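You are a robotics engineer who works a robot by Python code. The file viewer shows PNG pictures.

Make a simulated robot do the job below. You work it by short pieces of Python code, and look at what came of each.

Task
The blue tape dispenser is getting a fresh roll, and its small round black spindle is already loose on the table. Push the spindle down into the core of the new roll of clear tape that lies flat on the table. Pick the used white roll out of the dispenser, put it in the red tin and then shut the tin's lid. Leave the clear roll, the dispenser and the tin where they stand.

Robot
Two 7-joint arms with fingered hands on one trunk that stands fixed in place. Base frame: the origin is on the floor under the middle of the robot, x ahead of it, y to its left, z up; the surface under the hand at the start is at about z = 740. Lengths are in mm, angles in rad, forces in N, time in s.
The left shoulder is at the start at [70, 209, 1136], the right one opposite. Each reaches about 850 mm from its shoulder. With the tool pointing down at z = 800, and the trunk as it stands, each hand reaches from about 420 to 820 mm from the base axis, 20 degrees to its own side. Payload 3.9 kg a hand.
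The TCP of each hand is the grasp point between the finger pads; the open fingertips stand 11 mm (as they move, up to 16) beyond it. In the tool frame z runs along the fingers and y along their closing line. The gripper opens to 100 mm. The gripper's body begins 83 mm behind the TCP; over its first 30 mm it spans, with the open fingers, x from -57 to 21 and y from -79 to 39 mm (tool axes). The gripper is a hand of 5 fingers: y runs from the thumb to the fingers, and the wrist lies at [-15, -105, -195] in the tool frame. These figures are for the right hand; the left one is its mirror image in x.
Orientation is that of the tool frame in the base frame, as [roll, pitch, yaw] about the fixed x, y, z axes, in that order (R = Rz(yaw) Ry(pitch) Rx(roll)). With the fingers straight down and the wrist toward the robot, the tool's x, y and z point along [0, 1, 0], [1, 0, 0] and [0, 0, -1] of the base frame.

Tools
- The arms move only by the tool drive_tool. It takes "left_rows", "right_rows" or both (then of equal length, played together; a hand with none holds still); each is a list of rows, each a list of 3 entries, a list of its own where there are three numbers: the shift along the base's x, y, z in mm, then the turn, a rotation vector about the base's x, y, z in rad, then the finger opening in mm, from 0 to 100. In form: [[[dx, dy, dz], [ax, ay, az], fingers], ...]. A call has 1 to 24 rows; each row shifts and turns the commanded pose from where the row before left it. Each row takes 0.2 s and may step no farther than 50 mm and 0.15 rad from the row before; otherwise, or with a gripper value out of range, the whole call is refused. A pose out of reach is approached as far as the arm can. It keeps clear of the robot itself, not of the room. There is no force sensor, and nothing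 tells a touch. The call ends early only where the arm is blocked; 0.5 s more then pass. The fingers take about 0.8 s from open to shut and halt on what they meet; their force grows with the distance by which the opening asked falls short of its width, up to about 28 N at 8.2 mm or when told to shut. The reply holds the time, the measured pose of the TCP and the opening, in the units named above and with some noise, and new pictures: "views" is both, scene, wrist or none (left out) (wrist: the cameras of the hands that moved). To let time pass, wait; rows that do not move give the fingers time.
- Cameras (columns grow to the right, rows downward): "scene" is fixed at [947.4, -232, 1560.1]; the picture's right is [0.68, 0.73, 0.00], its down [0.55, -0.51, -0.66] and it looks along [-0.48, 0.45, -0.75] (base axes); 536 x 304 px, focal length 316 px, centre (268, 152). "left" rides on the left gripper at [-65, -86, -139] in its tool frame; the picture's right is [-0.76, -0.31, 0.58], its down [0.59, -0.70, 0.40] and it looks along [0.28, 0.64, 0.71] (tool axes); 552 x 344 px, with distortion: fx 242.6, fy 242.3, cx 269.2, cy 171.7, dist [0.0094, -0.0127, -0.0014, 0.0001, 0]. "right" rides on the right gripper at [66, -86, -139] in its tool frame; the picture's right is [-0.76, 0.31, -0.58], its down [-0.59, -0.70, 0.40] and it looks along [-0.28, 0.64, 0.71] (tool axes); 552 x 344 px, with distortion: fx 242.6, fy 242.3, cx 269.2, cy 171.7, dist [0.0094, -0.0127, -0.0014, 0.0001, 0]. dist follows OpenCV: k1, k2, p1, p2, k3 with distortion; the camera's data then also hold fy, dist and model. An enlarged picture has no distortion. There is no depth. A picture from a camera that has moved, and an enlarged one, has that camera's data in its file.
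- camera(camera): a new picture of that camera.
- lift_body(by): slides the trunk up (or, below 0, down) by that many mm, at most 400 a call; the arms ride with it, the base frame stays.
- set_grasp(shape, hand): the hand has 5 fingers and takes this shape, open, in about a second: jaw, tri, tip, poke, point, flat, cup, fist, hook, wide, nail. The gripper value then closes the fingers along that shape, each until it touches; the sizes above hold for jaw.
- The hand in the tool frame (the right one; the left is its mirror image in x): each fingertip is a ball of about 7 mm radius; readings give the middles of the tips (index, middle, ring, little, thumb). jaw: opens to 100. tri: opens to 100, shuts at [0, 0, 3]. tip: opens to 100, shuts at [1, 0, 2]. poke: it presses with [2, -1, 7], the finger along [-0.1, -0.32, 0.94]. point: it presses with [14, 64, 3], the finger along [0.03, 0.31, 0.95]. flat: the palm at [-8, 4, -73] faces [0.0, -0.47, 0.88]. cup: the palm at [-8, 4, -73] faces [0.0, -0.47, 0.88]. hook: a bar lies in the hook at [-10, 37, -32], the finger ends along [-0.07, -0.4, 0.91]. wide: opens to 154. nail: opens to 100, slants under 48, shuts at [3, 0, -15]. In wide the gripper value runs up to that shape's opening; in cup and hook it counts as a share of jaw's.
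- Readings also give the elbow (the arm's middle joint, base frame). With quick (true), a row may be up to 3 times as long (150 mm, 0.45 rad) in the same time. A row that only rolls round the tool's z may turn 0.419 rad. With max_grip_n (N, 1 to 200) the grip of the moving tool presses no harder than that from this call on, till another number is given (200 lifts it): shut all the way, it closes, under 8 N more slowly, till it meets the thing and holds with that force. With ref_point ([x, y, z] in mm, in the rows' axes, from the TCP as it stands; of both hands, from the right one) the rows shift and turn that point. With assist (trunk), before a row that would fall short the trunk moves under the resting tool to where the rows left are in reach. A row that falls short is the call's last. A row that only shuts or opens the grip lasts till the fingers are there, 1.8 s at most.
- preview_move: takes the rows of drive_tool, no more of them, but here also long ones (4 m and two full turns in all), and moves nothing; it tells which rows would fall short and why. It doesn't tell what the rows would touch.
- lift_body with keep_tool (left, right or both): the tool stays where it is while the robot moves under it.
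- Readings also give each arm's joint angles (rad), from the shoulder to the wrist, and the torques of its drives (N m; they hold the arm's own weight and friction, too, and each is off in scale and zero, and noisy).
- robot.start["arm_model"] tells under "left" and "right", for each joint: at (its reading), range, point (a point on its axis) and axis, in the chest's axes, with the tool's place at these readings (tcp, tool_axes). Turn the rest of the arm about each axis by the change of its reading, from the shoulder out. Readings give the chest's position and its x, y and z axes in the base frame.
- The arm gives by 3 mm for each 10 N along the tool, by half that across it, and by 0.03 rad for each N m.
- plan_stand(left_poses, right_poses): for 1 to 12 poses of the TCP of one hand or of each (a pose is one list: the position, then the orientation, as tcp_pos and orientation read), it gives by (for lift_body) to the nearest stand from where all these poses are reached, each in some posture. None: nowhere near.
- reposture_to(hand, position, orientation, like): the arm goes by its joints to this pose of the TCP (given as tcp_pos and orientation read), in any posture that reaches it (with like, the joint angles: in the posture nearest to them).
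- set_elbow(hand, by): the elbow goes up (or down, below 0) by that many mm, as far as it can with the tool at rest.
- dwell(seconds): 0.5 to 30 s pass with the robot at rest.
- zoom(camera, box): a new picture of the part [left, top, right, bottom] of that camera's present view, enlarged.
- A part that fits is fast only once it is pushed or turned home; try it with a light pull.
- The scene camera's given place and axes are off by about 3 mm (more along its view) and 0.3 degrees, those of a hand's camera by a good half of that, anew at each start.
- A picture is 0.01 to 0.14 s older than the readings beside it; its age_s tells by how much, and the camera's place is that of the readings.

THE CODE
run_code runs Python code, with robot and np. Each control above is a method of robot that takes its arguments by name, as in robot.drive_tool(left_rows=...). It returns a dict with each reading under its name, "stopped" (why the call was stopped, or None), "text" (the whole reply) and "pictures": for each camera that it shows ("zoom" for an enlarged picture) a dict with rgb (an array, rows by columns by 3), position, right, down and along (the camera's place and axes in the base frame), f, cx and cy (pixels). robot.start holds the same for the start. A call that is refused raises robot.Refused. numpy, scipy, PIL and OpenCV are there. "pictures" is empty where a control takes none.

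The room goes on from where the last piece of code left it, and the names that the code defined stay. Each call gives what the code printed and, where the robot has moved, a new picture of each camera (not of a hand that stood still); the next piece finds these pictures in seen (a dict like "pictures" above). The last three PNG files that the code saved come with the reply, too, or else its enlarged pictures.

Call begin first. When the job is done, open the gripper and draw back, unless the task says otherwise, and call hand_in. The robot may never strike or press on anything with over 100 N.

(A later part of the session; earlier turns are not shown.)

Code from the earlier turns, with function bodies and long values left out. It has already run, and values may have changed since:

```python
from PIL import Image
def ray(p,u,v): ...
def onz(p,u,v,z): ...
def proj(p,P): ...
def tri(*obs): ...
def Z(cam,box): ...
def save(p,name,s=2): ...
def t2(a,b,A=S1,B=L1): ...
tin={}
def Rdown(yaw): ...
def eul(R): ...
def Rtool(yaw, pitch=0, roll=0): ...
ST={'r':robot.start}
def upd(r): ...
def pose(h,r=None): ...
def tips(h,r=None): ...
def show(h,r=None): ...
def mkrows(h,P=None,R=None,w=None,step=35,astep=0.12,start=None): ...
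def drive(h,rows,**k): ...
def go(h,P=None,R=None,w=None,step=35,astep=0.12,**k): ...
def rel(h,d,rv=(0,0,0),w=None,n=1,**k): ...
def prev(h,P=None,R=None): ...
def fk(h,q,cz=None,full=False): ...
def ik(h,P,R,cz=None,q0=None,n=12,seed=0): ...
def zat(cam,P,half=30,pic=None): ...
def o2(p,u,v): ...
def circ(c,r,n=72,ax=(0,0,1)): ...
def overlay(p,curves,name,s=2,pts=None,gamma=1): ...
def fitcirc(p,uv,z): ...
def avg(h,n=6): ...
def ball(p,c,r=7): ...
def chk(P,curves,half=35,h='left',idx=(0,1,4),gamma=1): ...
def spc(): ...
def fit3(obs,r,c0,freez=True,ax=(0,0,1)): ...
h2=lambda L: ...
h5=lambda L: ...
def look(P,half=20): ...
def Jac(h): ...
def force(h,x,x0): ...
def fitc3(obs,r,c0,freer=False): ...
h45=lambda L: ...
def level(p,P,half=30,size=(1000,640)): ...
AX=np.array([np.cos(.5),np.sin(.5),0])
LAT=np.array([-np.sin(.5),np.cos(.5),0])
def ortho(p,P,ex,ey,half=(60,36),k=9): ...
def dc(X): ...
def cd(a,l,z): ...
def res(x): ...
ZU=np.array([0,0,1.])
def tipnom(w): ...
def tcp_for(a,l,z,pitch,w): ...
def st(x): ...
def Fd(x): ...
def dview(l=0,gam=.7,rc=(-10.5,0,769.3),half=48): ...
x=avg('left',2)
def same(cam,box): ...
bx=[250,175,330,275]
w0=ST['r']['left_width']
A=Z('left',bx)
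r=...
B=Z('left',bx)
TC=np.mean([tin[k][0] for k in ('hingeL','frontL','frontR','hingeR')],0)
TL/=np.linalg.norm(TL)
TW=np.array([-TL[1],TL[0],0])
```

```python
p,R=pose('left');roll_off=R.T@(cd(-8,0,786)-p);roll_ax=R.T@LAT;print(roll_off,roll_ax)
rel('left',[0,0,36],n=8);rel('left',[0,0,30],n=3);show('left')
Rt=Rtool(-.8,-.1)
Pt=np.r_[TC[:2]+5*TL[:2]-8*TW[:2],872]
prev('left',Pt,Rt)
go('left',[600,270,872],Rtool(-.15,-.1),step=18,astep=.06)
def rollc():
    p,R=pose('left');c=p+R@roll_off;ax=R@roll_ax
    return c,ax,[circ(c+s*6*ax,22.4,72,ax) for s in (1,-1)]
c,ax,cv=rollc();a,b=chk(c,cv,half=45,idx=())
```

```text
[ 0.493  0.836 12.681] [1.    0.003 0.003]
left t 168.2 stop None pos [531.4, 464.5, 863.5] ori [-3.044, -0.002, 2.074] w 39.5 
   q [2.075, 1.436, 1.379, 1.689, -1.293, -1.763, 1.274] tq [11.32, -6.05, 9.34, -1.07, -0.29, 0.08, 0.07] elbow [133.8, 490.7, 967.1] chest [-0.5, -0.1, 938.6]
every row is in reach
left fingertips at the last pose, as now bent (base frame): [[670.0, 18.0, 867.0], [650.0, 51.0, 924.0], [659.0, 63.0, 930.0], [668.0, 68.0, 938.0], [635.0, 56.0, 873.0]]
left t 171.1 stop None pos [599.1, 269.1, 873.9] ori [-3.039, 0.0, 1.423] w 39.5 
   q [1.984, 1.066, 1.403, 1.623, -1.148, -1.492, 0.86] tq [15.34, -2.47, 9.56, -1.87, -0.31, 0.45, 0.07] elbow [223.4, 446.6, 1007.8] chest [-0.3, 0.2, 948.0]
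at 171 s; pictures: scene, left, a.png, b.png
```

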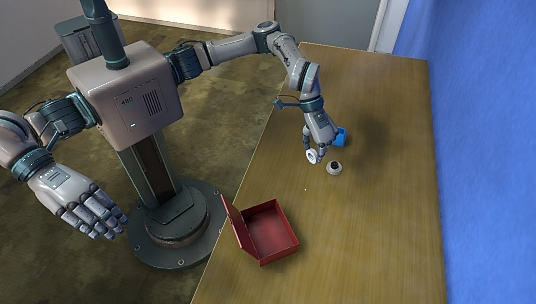

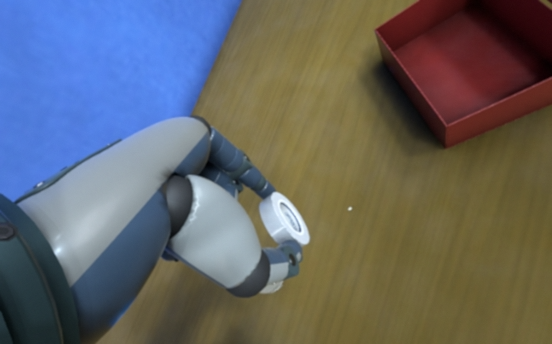

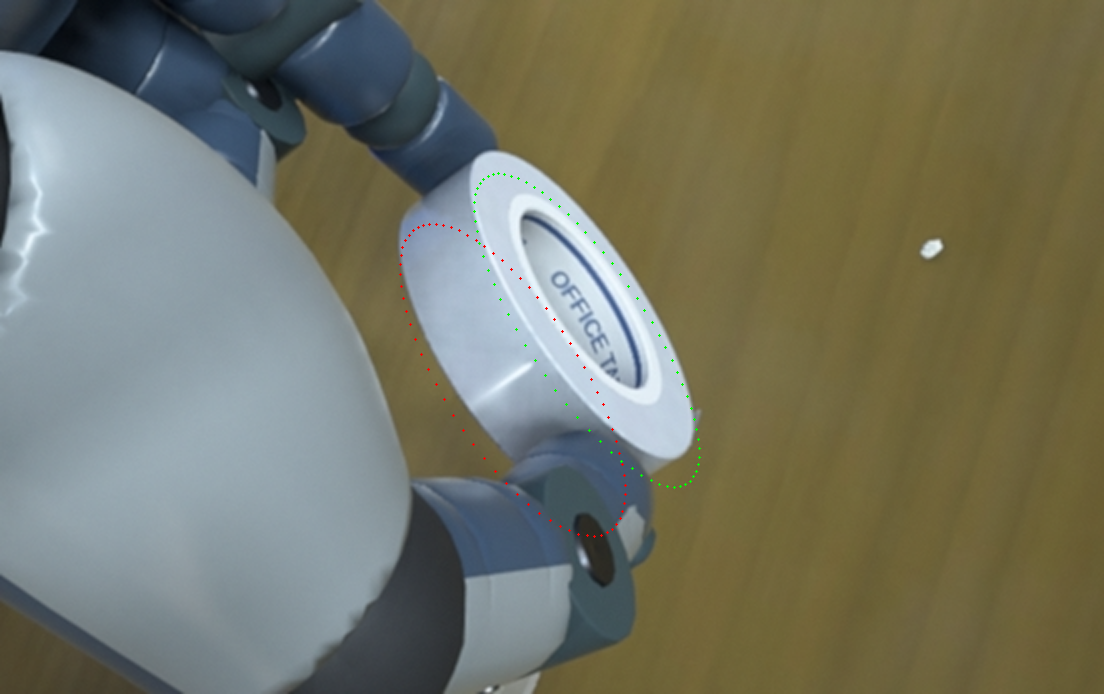

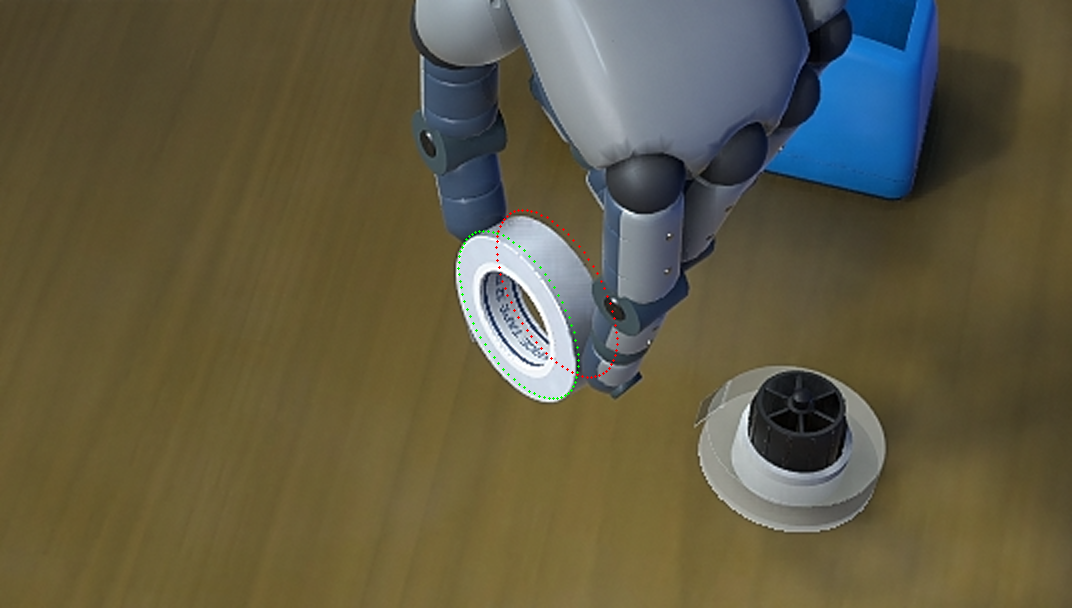

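```python
Rt=Rtool(-.8,-.05,-.35)
Pt=np.r_[TC[:2]+5*TL[:2]-6*TW[:2],872]
prev('left',Pt,Rt)
go('left',Pt,Rt,step=18,astep=.06)
go('left',Pt-[0,0,45],Rt,step=10)
c,ax,cv=rollc();print(c,ax,(c-TC)@TL,(c-TC)@TW)
a=zat('left',c,70);b=zat('scene',TC+[0,0,40],130);save(a,'a.png');save(b,'b.png')
```

```text
every row is in reach
left fingertips at the last pose, as now bent (base frame): [[670.0, 19.0, 866.0], [662.0, 67.0, 915.0], [672.0, 80.0, 915.0], [681.0, 86.0, 920.0], [636.0, 58.0, 869.0]]
left t 174.3 stop None pos [652.6, 40.4, 872.1] ori [-3.091, 0.351, 0.776] w 39.5 
   q [1.73, 0.417, 1.628, 0.909, -0.62, -1.503, 0.22] tq [21.32, 0.41, 7.66, -0.68, 0.46, 0.67, 0.05] elbow [343.2, 299.1, 992.5] chest [0.0, 0.4, 946.1]
left t 175.8 stop None pos [653.9, 40.7, 825.2] ori [-3.09, 0.35, 0.77] w 39.5 
   q [1.639, 0.44, 1.648, 0.955, -0.693, -1.426, 0.168] tq [20.93, 0.37, 8.27, -0.24, 0.49, 0.61, 0.01] elbow [343.4, 304.0, 968.1] chest [0.2, -0.2, 947.7]
[651.23   37.859 813.094] [ 0.676  0.651 -0.346] 3.6430944209658085 -8.098272159754767
at 176 s; pictures: scene, left, a.png, b.png
```

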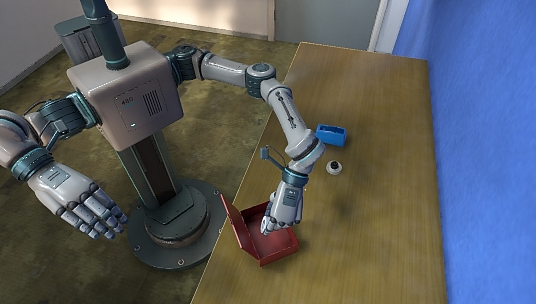

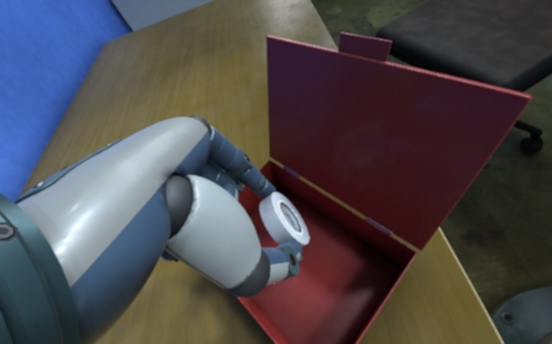

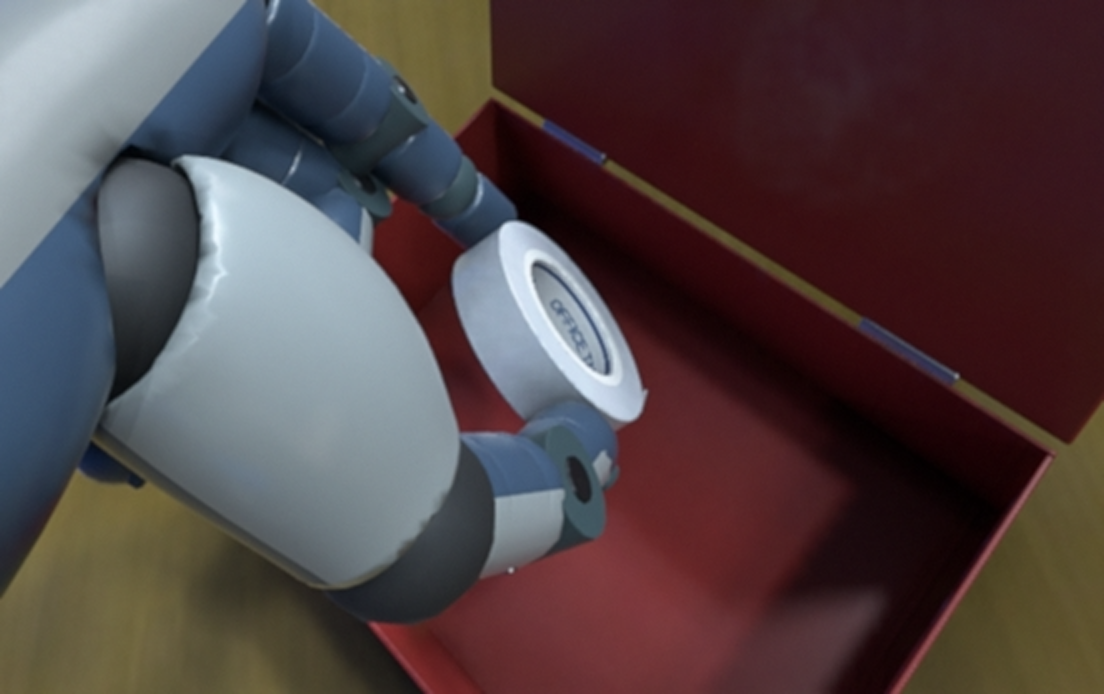

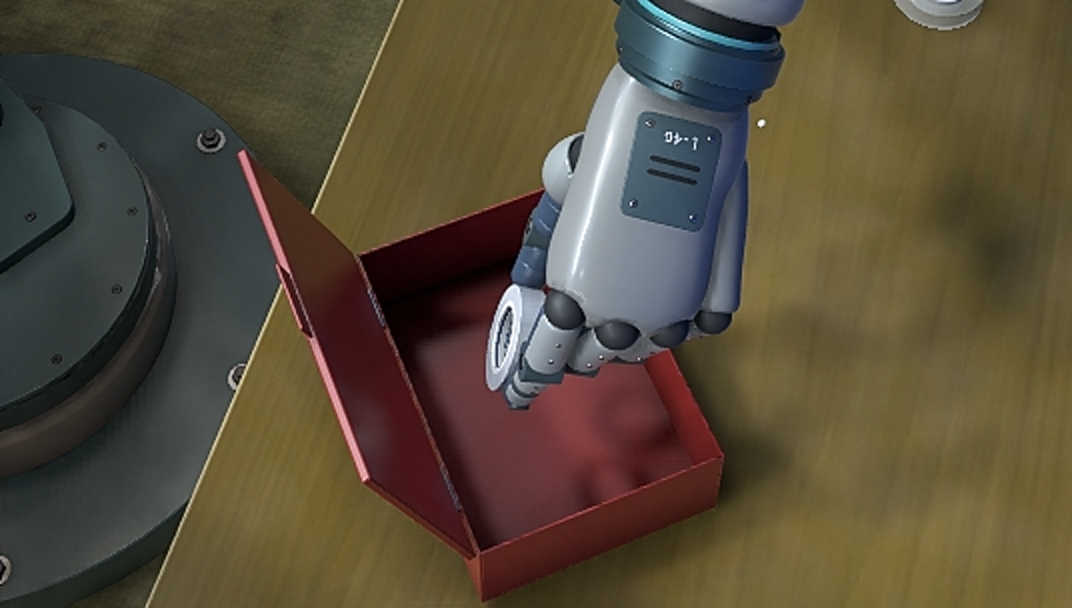

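```python
rel('left',[0,0,-41],n=7);x0=avg('left',2);print(rollc()[0],tips('left'))
for i in range(7):
    rel('left',[0,0,-1.5],n=1);x=avg('left',2);F=force('left',x,x0);print(i,rollc()[0],F,x['w'])
    if F[2]>0.8: break
c,ax,cv=rollc();a=zat('left',c,60);b=zat('scene',TC+[0,0,0],100);save(a,'a.png');save(b,'b.png')
```

```text
[652.23   35.759 772.494] [[671.623  18.336 780.303]
 [663.345  65.241 828.684]
 [672.736  78.514 829.304]
 [682.964  85.074 833.352]
 [636.632  55.989 783.583]]
0 [651.83   37.059 771.094] [-0.27   0.519  0.248] 39.5
1 [651.13   35.559 770.294] [-0.358  0.522  0.192] 39.5
2 [651.23   36.459 767.994] [-0.25   0.359  0.167] 39.5
3 [651.728  35.644 766.598] [-0.373  0.455  0.27 ] 39.5
4 [651.634  35.02  766.003] [-0.251  0.299  0.199] 39.5
5 [652.031  36.141 764.299] [ 0.008  0.041 -0.024] 39.5
6 [652.231  35.741 762.899] [0.031 0.128 0.063] 39.5
at 189 s; pictures: scene, left, a.png, b.png
```

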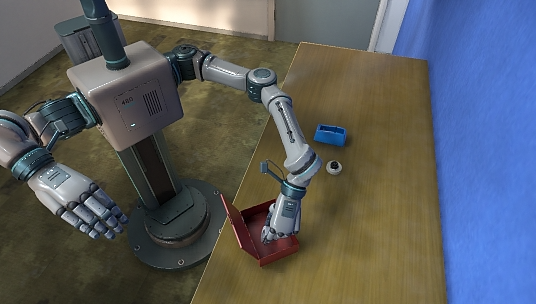

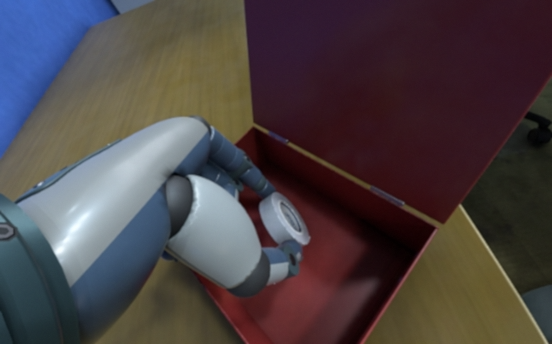

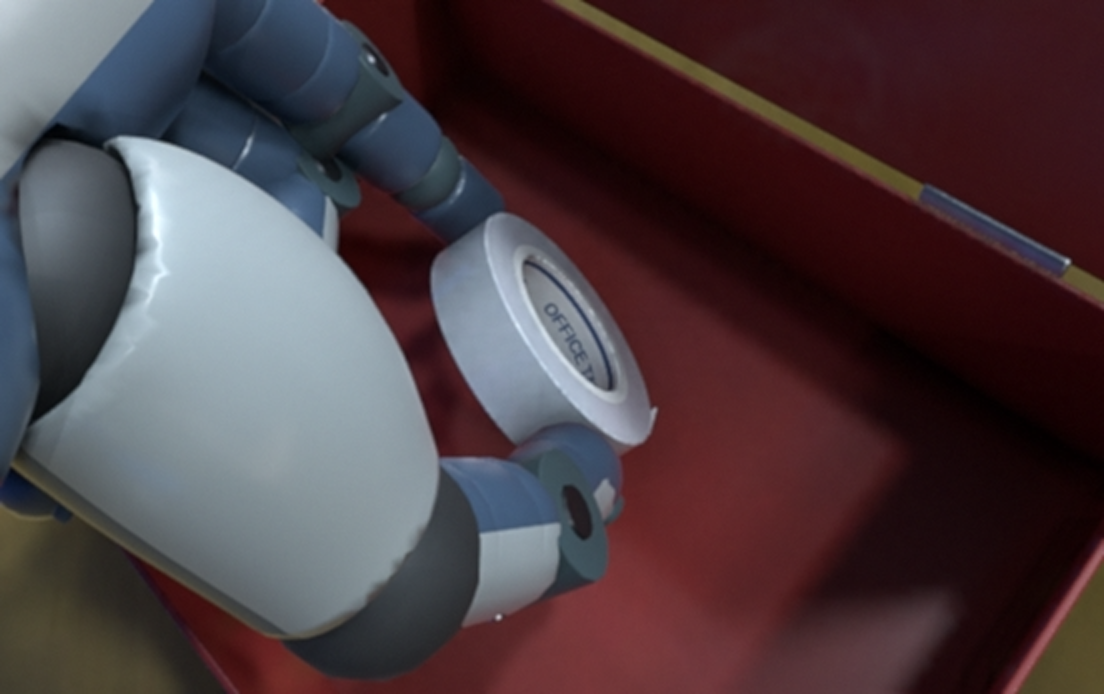

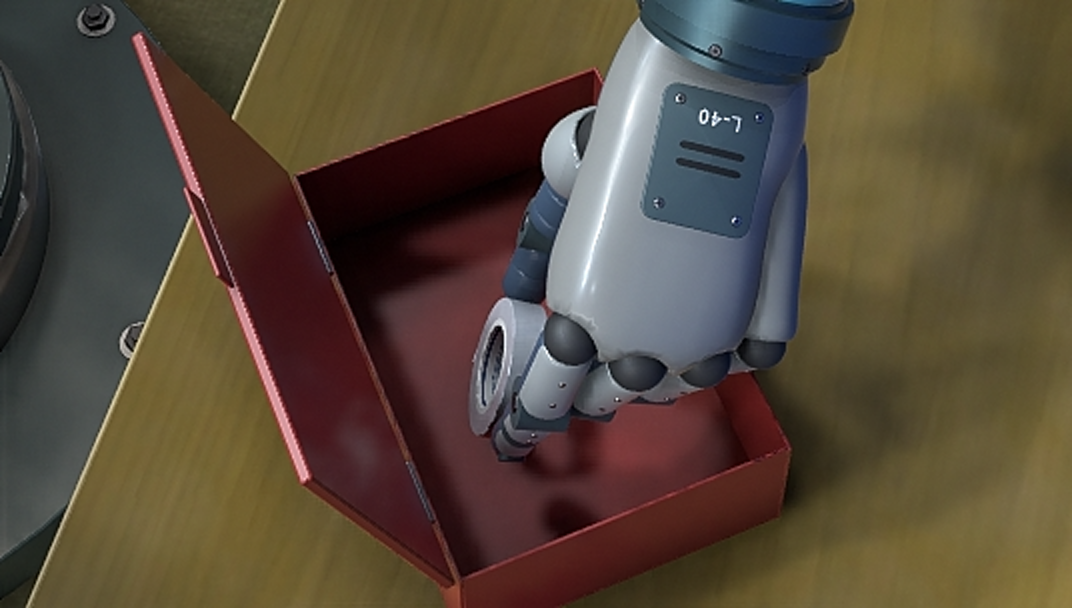

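```python
A=Z('left',bx)
lf=np.array([np.sin(.8),np.cos(.8),0])
for i in range(3):
    rel('left',lf*1.5+[0,0,-1.5],n=1);x=avg('left',2);F=force('left',x,x0);print(i,rollc()[0],F,x['w'])
    if F[2]>1.0: break
B=Z('left',bx)
Image.fromarray(np.hstack([A['rgb'][:,130:420],B['rgb'][:,130:420],np.clip(4*np.abs(A['rgb'].astype(int)-B['rgb'])[:,130:420],0,255).astype(np.uint8)])).save('a.png')
b=zat('scene',TC+[0,0,-10],70);save(b,'b.png')
```

```text
0 [653.831  36.541 762.799] [0.315 0.515 2.792] 39.1
at 190 s; pictures: scene, a.png, b.png
```

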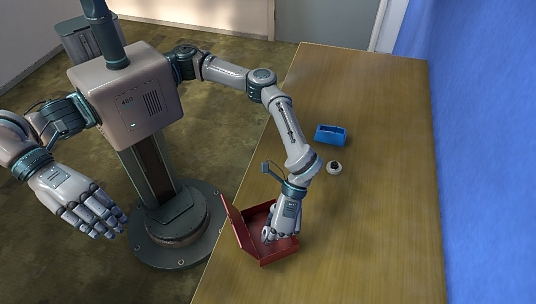

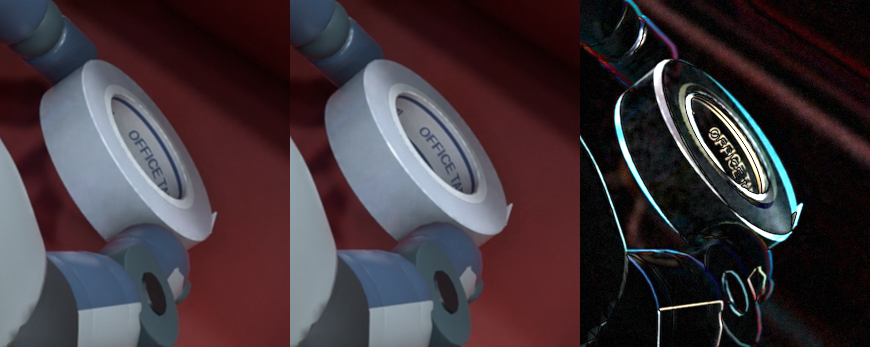

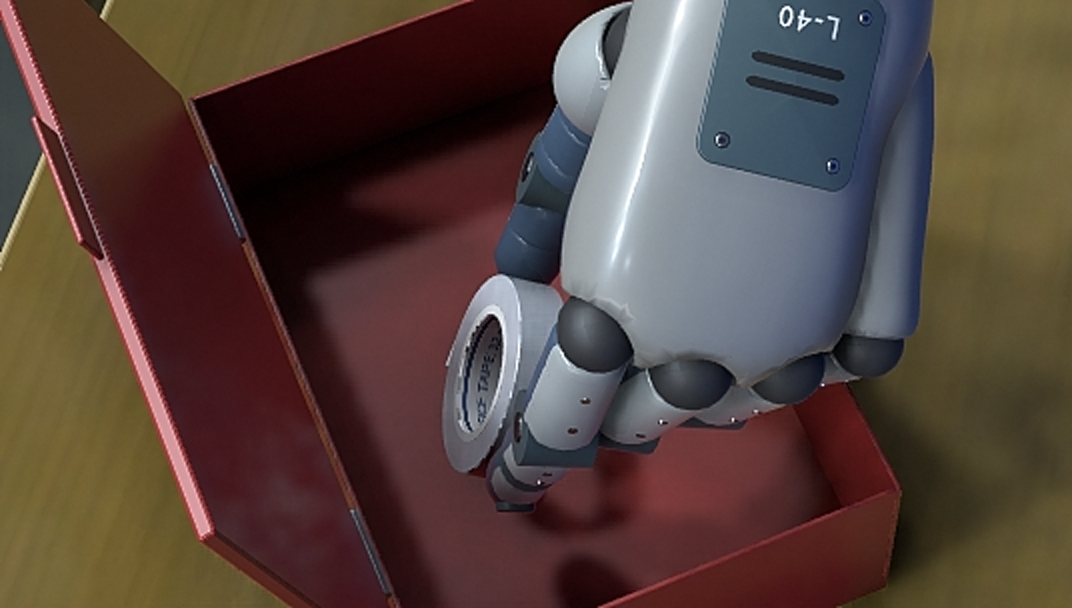

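```python
rel('left',lf*1.5+[0,0,0.3],n=1)
drive('left',[[[0,0,0],[0,0,0],w] for w in (36,42,48,54,54,54)]);r=upd(robot.dwell(seconds=1))
rel('left',[0,0,90],n=8);show('left')
a=zat('left',TC+[0,0,-45],70);b=zat('scene',TC+[0,0,0],100);save(a,'a.png');save(b,'b.png')
```

```text
left t 196.2 stop None pos [657.2, 40.1, 863.3] ori [-3.092, 0.351, 0.767] w 54.1 
   q [1.723, 0.408, 1.618, 0.887, -0.607, -1.497, 0.19] tq [20.95, -0.23, 7.7, -0.63, 0.53, 0.53, 0.02] elbow [344.3, 293.7, 984.3] chest [-0.1, -0.3, 944.5]
at 196 s; pictures: scene, left, a.png, b.png
```

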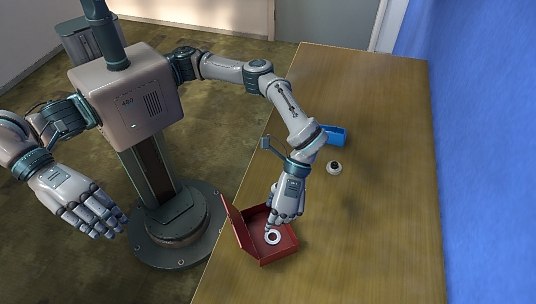

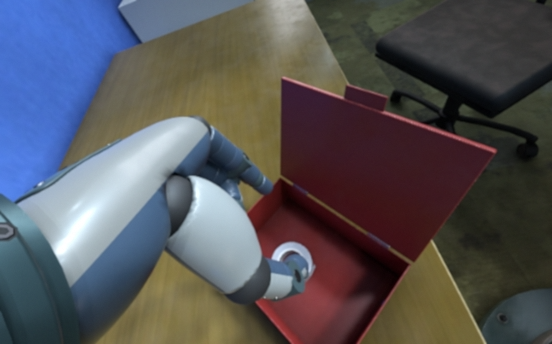

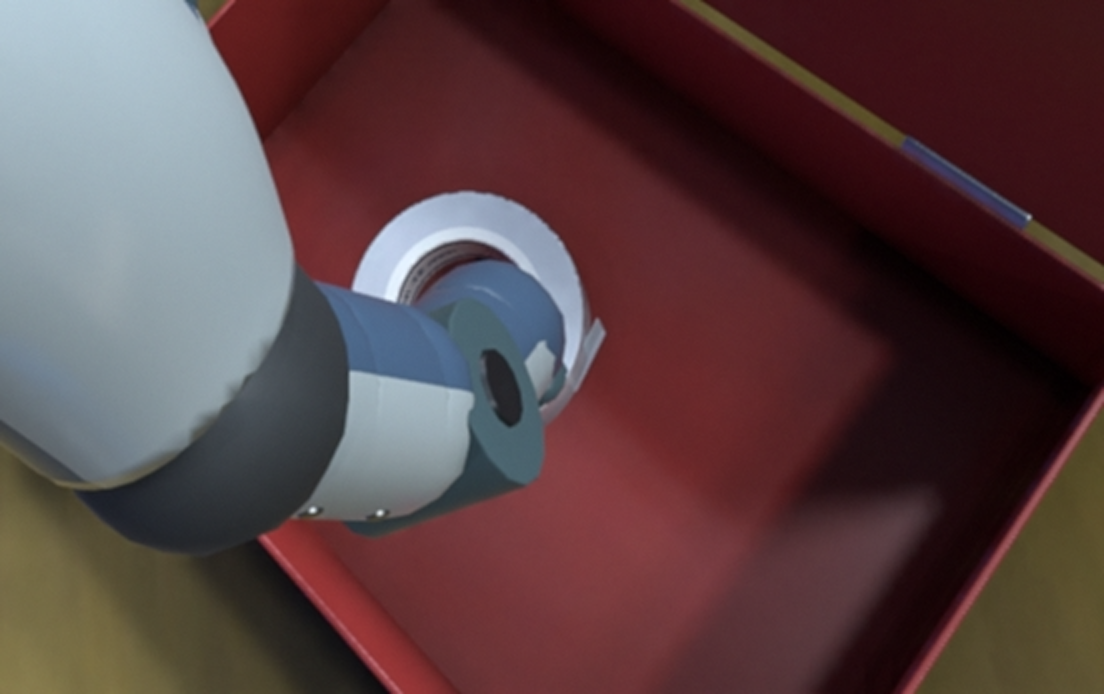

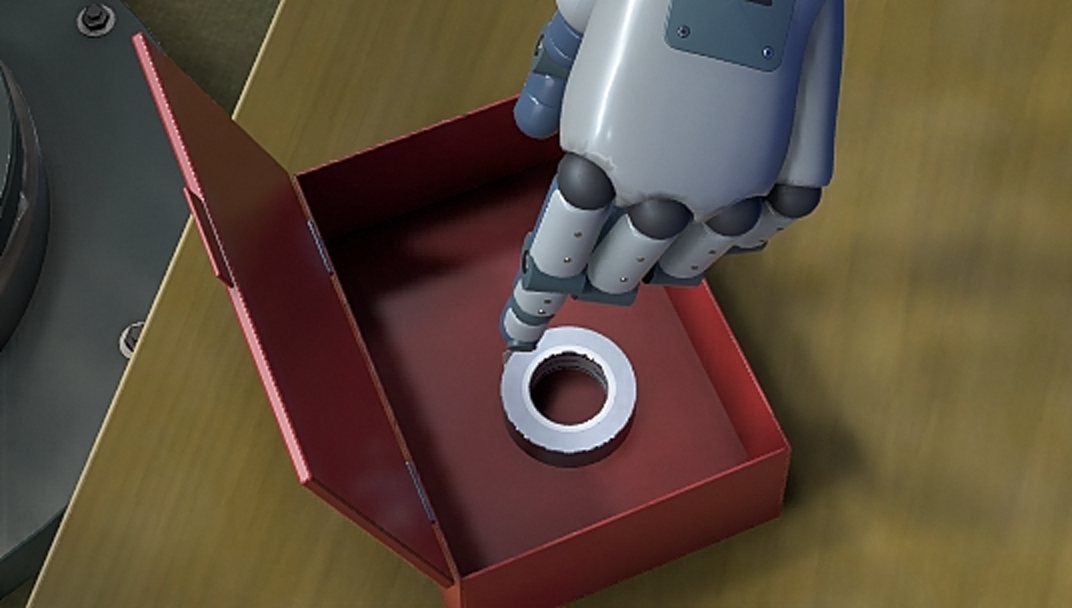

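```python
LZ=Z('left',[270,60,510,280]);save(LZ,'a.png')
SZ=Z('scene',[210,188,270,258]);save(SZ,'b.png')
LT=Z('left',[325,75,410,125]);save(LT,'c.png')
```

```text
at 196 s; pictures: a.png, b.png, c.png
```

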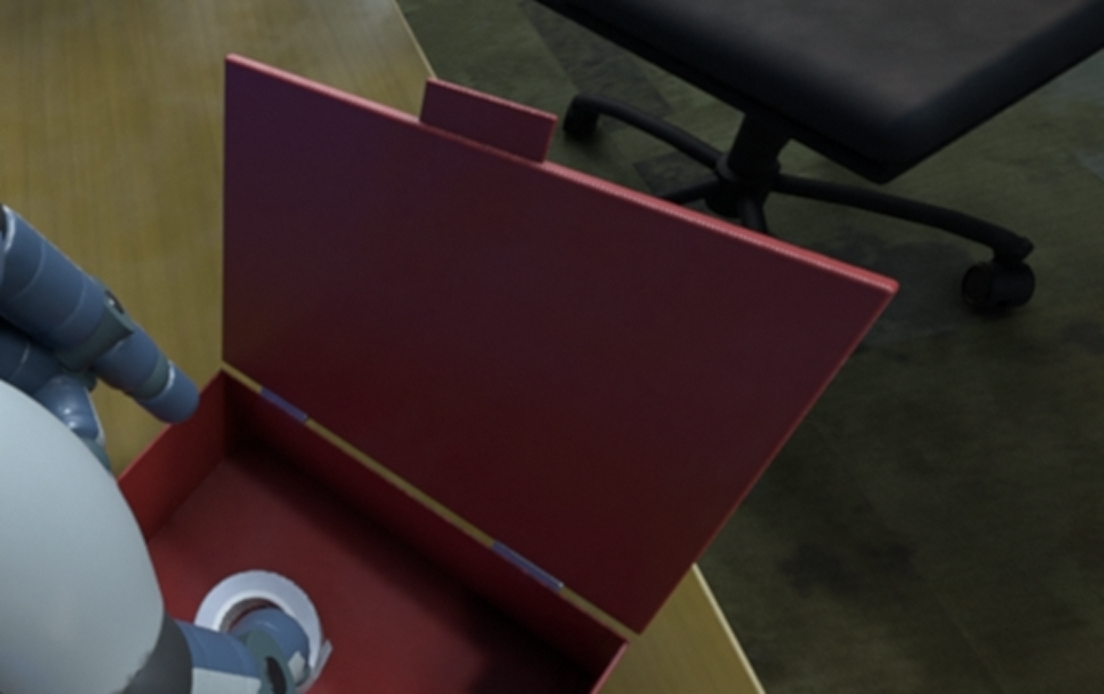

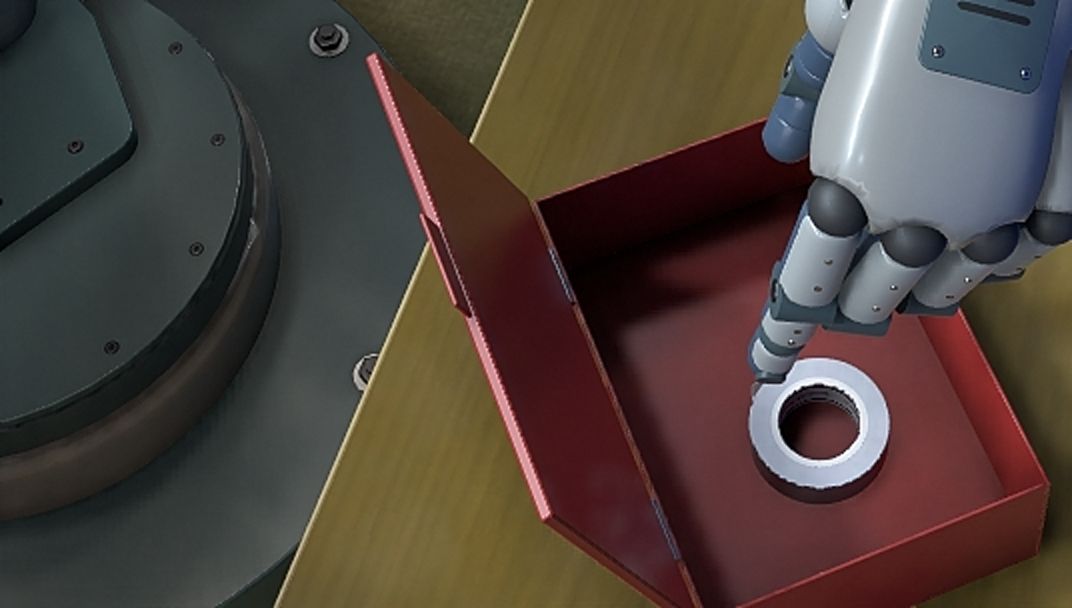

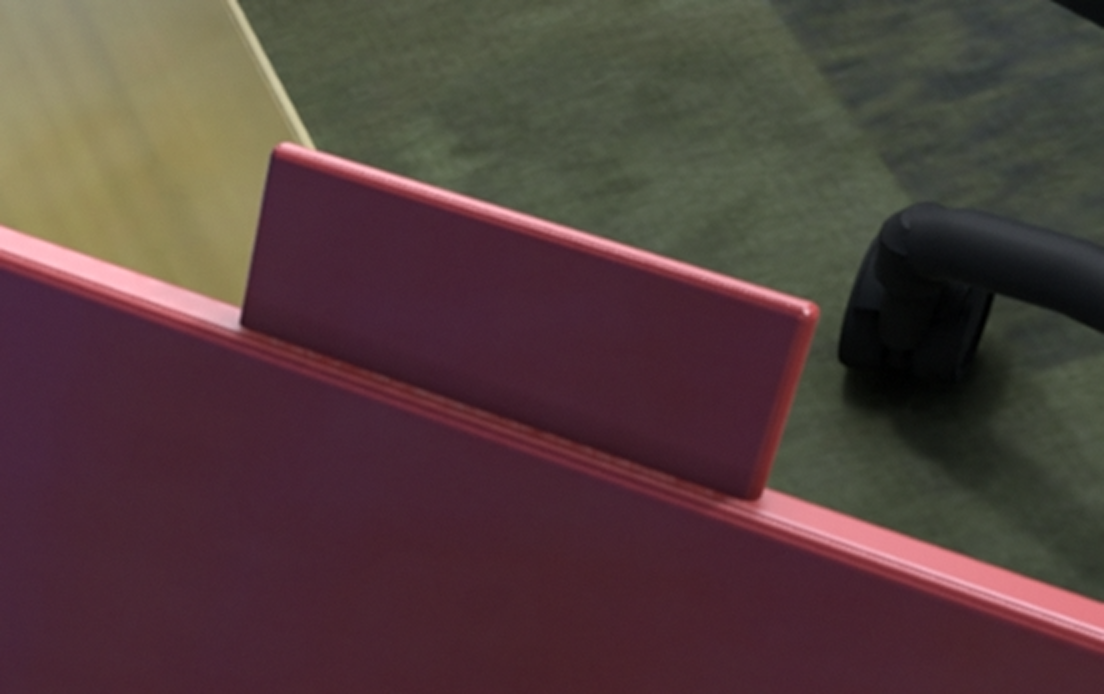

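```python
def tc(X): d=np.array(X)-TC;return np.array([d@TL,d@TW,X[2]])
for n,A,B in [('lid L',(893,286),(372,57)),('lid R',(231,58),(546,516)),('tab L',(555,117),(423,217)),('tab R',(430,81),(457,307)),('hingeA',(527,565),(561,274)),('hingeB',(284,405),(666,530)),('rim L',(627,644),(537,203))]:
    X,e=tri(o2(LZ,*A),o2(SZ,*B));print(n,tc(X),e)
HG=TC*[1,1,0]-55.5*TW+[0,0,791.5]
def lidpt(th,rad,nrm,tl=0):
    return HG+tl*TL+rad*(np.cos(th)*TW+np.sin(th)*ZU)+nrm*(-np.sin(th)*TW+np.cos(th)*ZU)
def lidR(th):
    s=np.clip((np.radians(111)-th)/np.radians(111),0,1)
    return Rtool(-1.65+0.4*s,-0.05+0.7*s,0.4*(1-s))
def lidpose(thd,rad,nrm,w=22,tl=0):
    th=np.radians(thd);R=lidR(th);return lidpt(th,rad,nrm,tl)-R@tipnom(w)[1],R
q=ST['r']['left_joint angles']
for thd in (111,90,70,50,30,15,0):
    P,R=lidpose(thd,108,-10,tl=-5)
    for cz in (945,1020):
        s=ik('left',P,R,cz,q0=q,n=1)
        print(thd,cz,P,[(round(x[0],2),x[1]) for x in s])
    th=np.radians(thd);I=P+R@tipnom(22)[0]-HG
    print('    index rad,nrm,tl',I@(np.cos(th)*TW+np.sin(th)*ZU),I@(-np.sin(th)*TW+np.cos(th)*ZU),I@TL,'cam',tc(P+R@[-65,-86,-139]))
```

```text
lid L [-75.072 -97.509 896.565] [0.12, 0.12]
lid R [ 75.097 -97.513 896.699] [0.27, 0.27]
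tab L [ -13.777 -100.928  906.42 ] [0.02, 0.02]
tab R [  15.071 -100.93   905.763] [0.07, 0.07]
hingeA [-45.059 -56.8   792.601] [0.58, 0.58]
hingeB [ 45.296 -56.883 791.917] [0.23, 0.23]
rim L [-74.515 -54.916 788.307] [0.38, 0.38]
111 945 [614.373 -49.378 897.648] [(np.float64(0.8), array([ 2.012,  0.394,  1.34 ,  1.312, -0.67 , -1.108, -0.651]))]
111 1020 [614.373 -49.378 897.648] [(np.float64(0.83), array([ 1.874,  0.433,  1.341,  1.4  , -0.849, -0.977, -0.657]))]
    index rad,nrm,tl 117.81654295860372 22.443340543576877 5.588915842303681 cam [-133.408  -58.001 1004.162]
90 945 [628.749 -12.144 903.565] [(np.float64(0.88), array([ 1.999,  0.475,  1.312,  1.253, -0.472, -1.125, -0.772]))]
90 1020 [628.749 -12.144 903.565] [(np.float64(0.92), array([ 1.851,  0.522,  1.34 ,  1.34 , -0.634, -0.995, -0.81 ]))]
    index rad,nrm,tl 109.92046651903104 23.527465387860612 6.544733561892573 cam [-130.675   -6.996 1007.446]
70 945 [642.312  22.553 895.868] [(np.float64(0.95), array([ 1.956,  0.55 ,  1.293,  1.204, -0.311, -1.131, -0.878]))]
70 1020 [642.312  22.553 895.868] [(np.float64(1.01), array([ 1.668,  0.607,  1.545,  1.275, -0.616, -1.093, -0.84 ]))]
    index rad,nrm,tl 102.76589982022014 22.698276398492588 7.825245255971215 cam [-130.      39.616  994.087]
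50 945 [654.142  52.37  876.288] [(np.float64(1.01), array([ 1.917,  0.61 ,  1.227,  1.166, -0.117, -1.105, -1.015]))]
50 1020 [654.142  52.37  876.288] [(np.float64(1.05), array([ 1.689,  0.652,  1.393,  1.206, -0.315, -1.032, -1.057]))]
    index rad,nrm,tl 96.41334152303475 20.35459396133944 9.332060939738737 cam [-131.367   79.166  966.011]
30 945 [662.875  73.861 847.379] [(np.float64(1.07), array([ 1.819,  0.671,  1.237,  1.146,  0.012, -1.071, -1.129]))]
30 1020 [662.875  73.861 847.379] [(np.float64(1.07), array([ 1.669,  0.671,  1.263,  1.14 , -0.005, -1.   , -1.274]))]
    index rad,nrm,tl 91.1609067393869 16.91828186715737 10.903177024753173 cam [-134.747  107.246  926.121]
15 945 [666.776  83.016 821.751] [(np.float64(1.11), array([ 1.725,  0.71 ,  1.265,  1.144,  0.1  , -1.028, -1.222]))]
15 1020 [666.776  83.016 821.751] [(np.float64(1.06), array([ 1.655,  0.662,  1.134,  1.097,  0.282, -0.99 , -1.458]))]
    index rad,nrm,tl 88.01099420709411 13.916237676072651 12.015088093594407 cam [-138.474  118.762  890.893]
0 945 [668.126  85.563 794.743] [(np.float64(1.12), array([ 1.692,  0.724,  1.179,  1.156,  0.32 , -0.97 , -1.397]))]
0 1020 [668.126  85.563 794.743] [(np.float64(1.03), array([ 1.553,  0.668,  1.159,  1.064,  0.423, -0.987, -1.568]))]
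    index rad,nrm,tl 85.4960162711905 10.767641984935267 12.981539498024965 cam [-143.042  121.133  853.353]
at 196 s; pictures: none, as the robot has not moved
```

```python
HG=TC*[1,1,0]-56.8*TW+[0,0,792]
go('left',[665,45,960],Rtool(-1.0,-.05,0),w=34)
P,R=lidpose(111,150,-22,34,-5);prev('left',P,R);go('left',P,R,step=20,astep=.1)
def lidview(th):
    T=tips('left');th=np.radians(th)
    for i in (0,4):
        I=T[i]-HG;print('tip',i,'rad,nrm,tl',np.round([I@(np.cos(th)*TW+np.sin(th)*ZU),I@(-np.sin(th)*TW+np.cos(th)*ZU),I@TL],1))
    a=zat('left',(T[0]+T[4])/2,60);b=zat('scene',TC+[0,0,50],130);save(a,'a.png');save(b,'b.png');return a,b
P,R=lidpose(111,128,-22,34,-5);go('left',P,R,step=8)
a,b=lidview(111.2)
```

```text
left t 197.5 stop None pos [663.6, 46.0, 960.7] ori [-3.091, -0.003, 0.564] w 35.1 
   q [1.936, 0.293, 1.588, 0.777, -0.642, -1.641, 0.017] tq [20.28, 0.18, 6.66, -1.91, 0.41, 0.49, 0.07] elbow [335.4, 263.2, 1045.2] chest [-0.0, -0.4, 944.5]
every row is in reach
left fingertips at the last pose, as now bent (base frame): [[614.0, -83.0, 935.0], [609.0, -50.0, 973.0], [620.0, -46.0, 988.0], [626.0, -48.0, 999.0], [616.0, -35.0, 938.0]]
left t 199.6 stop None pos [613.4, -60.5, 940.6] ori [-3.099, -0.398, -0.074] w 37.2 
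   q [1.838, 0.337, 1.728, 1.213, -0.866, -1.41, -0.452] tq [18.15, 1.42, 8.95, -1.76, 0.31, 0.63, 0.06] elbow [339.9, 275.4, 1025.6] chest [-0.1, -0.3, 945.0]
left t 200.7 stop None pos [613.8, -53.2, 921.1] ori [-3.089, -0.402, -0.084] w 37.2 
   q [1.808, 0.37, 1.723, 1.253, -0.888, -1.388, -0.473] tq [18.87, 0.38, 8.98, -1.64, 0.21, 0.64, 0.06] elbow [339.4, 285.1, 1011.5] chest [0.5, 0.0, 940.3]
tip 0 rad,nrm,tl [141.9  21.5   8.7]
tip 4 rad,nrm,tl [128.6 -23.   -6.4]
at 201 s; pictures: scene, left, a.png, b.png
```

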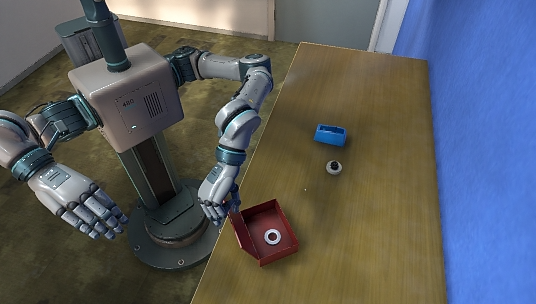

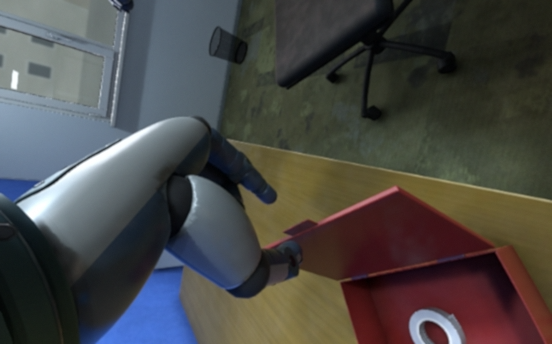

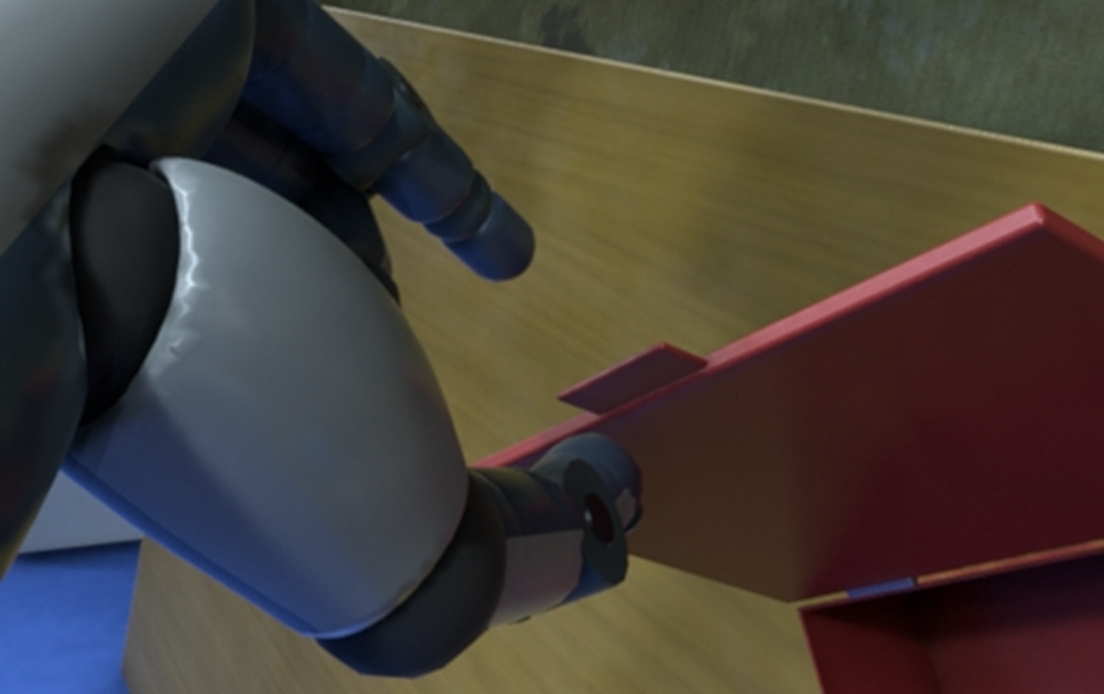

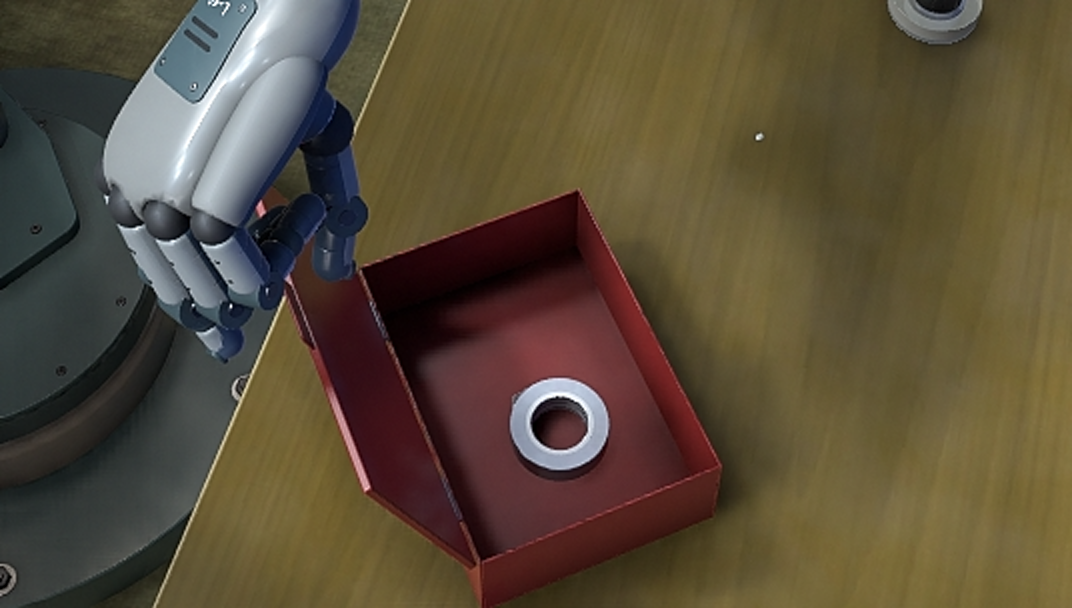

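```python
def follow(h,poses,ws,**k):
    cur=pose(h);rows=[]
    for (P,R),w in zip(poses,ws):
        rows+=mkrows(h,P,R,w,step=10,astep=.08,start=cur);cur=(P,R)
    r=drive(h,rows,**k);show(h);return r
P,R=lidpose(111,102,-22,34,-5);go('left',P,R,step=7)
P,R=lidpose(111,102,-14,16,-5);go('left',P,R,w=16);drive('left',[[[0,0,0],[0,0,0],16]]*3)
a,b=lidview(111.2);save(a,'c.png')
ths=[108,105,102,99,96,93,90,87,84,81,78,75,72]
follow('left',[lidpose(t,np.interp(t,[72,108],[110,102]),-10,16,-5) for t in ths],[16]*len(ths))
a,b=lidview(72)
```

```text
left t 201.9 stop None pos [618.9, -44.0, 895.4] ori [-3.088, -0.401, -0.075] w 37.2 
   q [1.763, 0.412, 1.691, 1.307, -0.937, -1.316, -0.497] tq [18.73, 0.83, 9.28, -1.18, 0.2, 0.67, 0.08] elbow [340.1, 297.4, 1002.8] chest [0.9, -0.4, 947.1]
left t 202.6 stop None pos [616.4, -41.2, 894.3] ori [-3.096, -0.398, -0.079] w 28.9 
   q [1.758, 0.424, 1.695, 1.318, -0.927, -1.318, -0.506] tq [18.66, 0.03, 9.52, -1.51, 0.26, 0.57, 0.05] elbow [339.7, 302.1, 1001.4] chest [0.8, -0.3, 947.1]
tip 0 rad,nrm,tl [110.6  12.5   3.6]
tip 4 rad,nrm,tl [102.9 -15.4  -5.3]
left t 206.7 stop None pos [640.9, 19.9, 898.8] ori [2.948, -0.263, 0.061] w 16.1 
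   q [1.639, 0.552, 1.815, 1.215, -0.728, -1.344, -0.627] tq [19.22, 0.23, 9.36, -0.03, 0.57, 0.79, 0.01] elbow [327.6, 335.5, 976.8] chest [0.1, 0.4, 952.1]
tip 0 rad,nrm,tl [105.8  20.2   5.6]
tip 4 rad,nrm,tl [109.2  -9.8  -4.6]
at 207 s; pictures: scene, left, c.png, a.png, b.png
```

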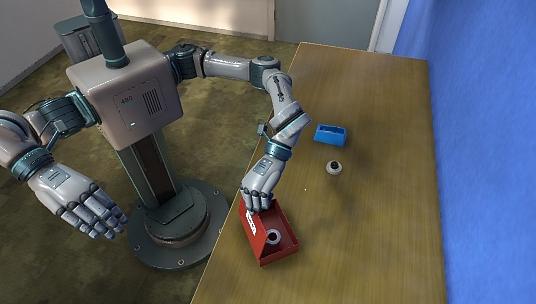

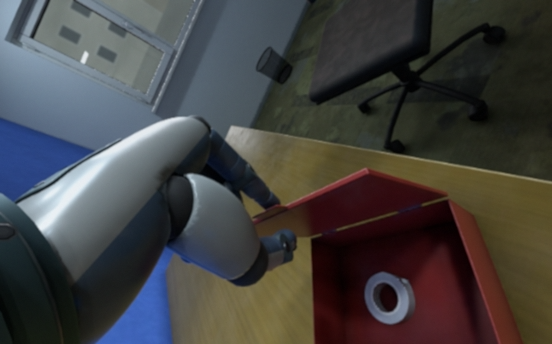

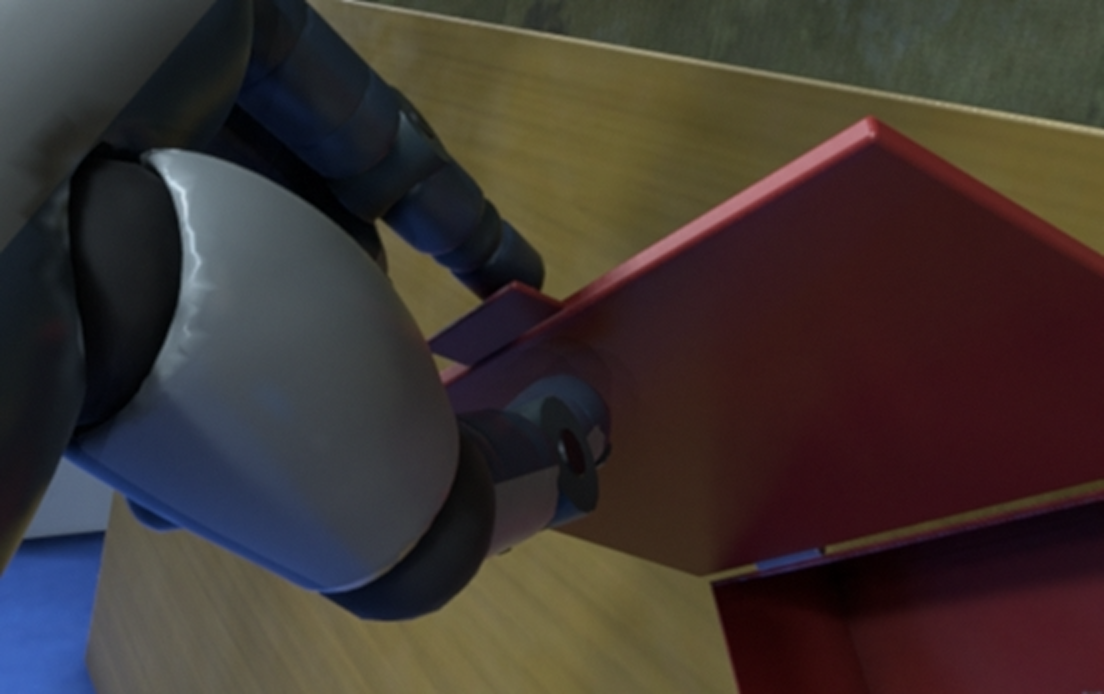

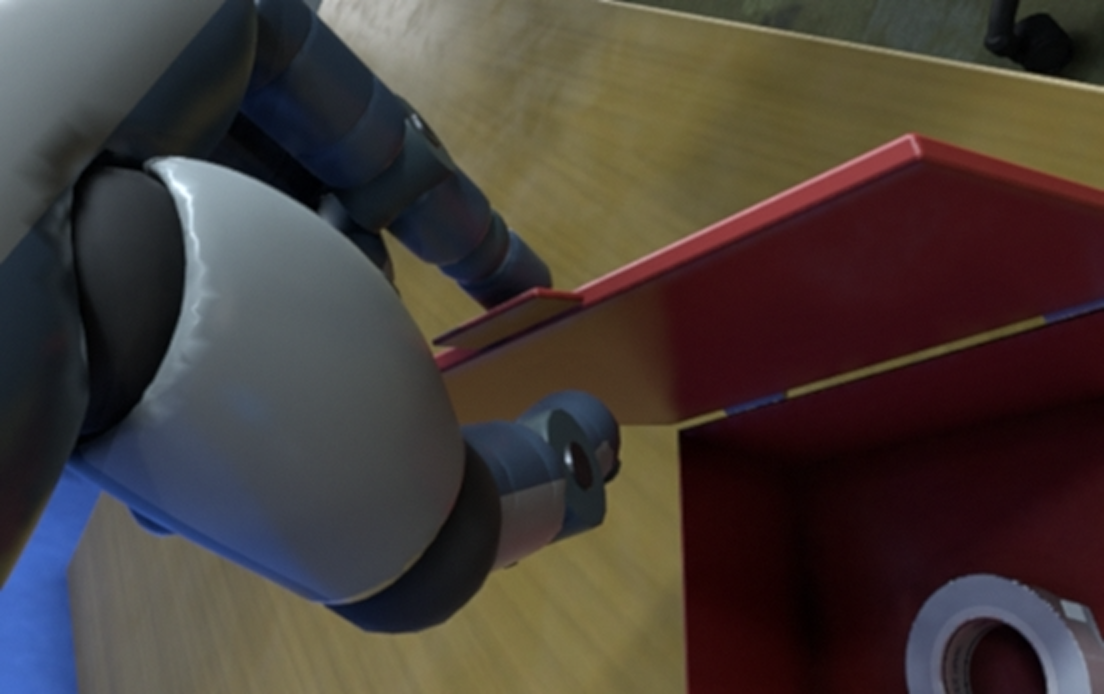

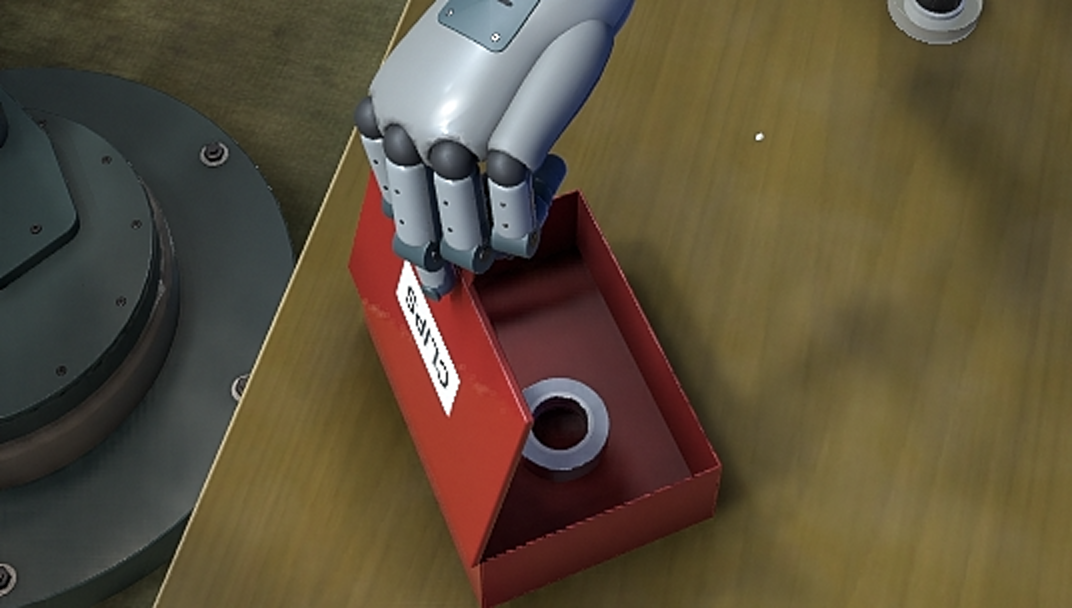

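```python
ths=list(range(69,20,-3))
ws=[16 if t>42 else 22 for t in ths]
follow('left',[lidpose(t,np.interp(t,[21,40,72],[117,114,110]),-10,w,-5) for t,w in zip(ths,ws)],ws)
a,b=lidview(21)
```

```text
left t 210.6 stop None pos [668.9, 89.4, 837.6] ori [2.629, -0.076, 0.243] w 25.9 
   q [1.398, 0.688, 1.916, 1.112, -0.469, -1.236, -0.859] tq [19.72, 0.62, 8.85, 0.86, 0.95, 0.56, 0.01] elbow [304.0, 370.5, 912.1] chest [0.3, -0.8, 944.7]
tip 0 rad,nrm,tl [101.4  16.9  11.7]
tip 4 rad,nrm,tl [120.2 -10.5  -5.2]
at 211 s; pictures: scene, left, a.png, b.png
```

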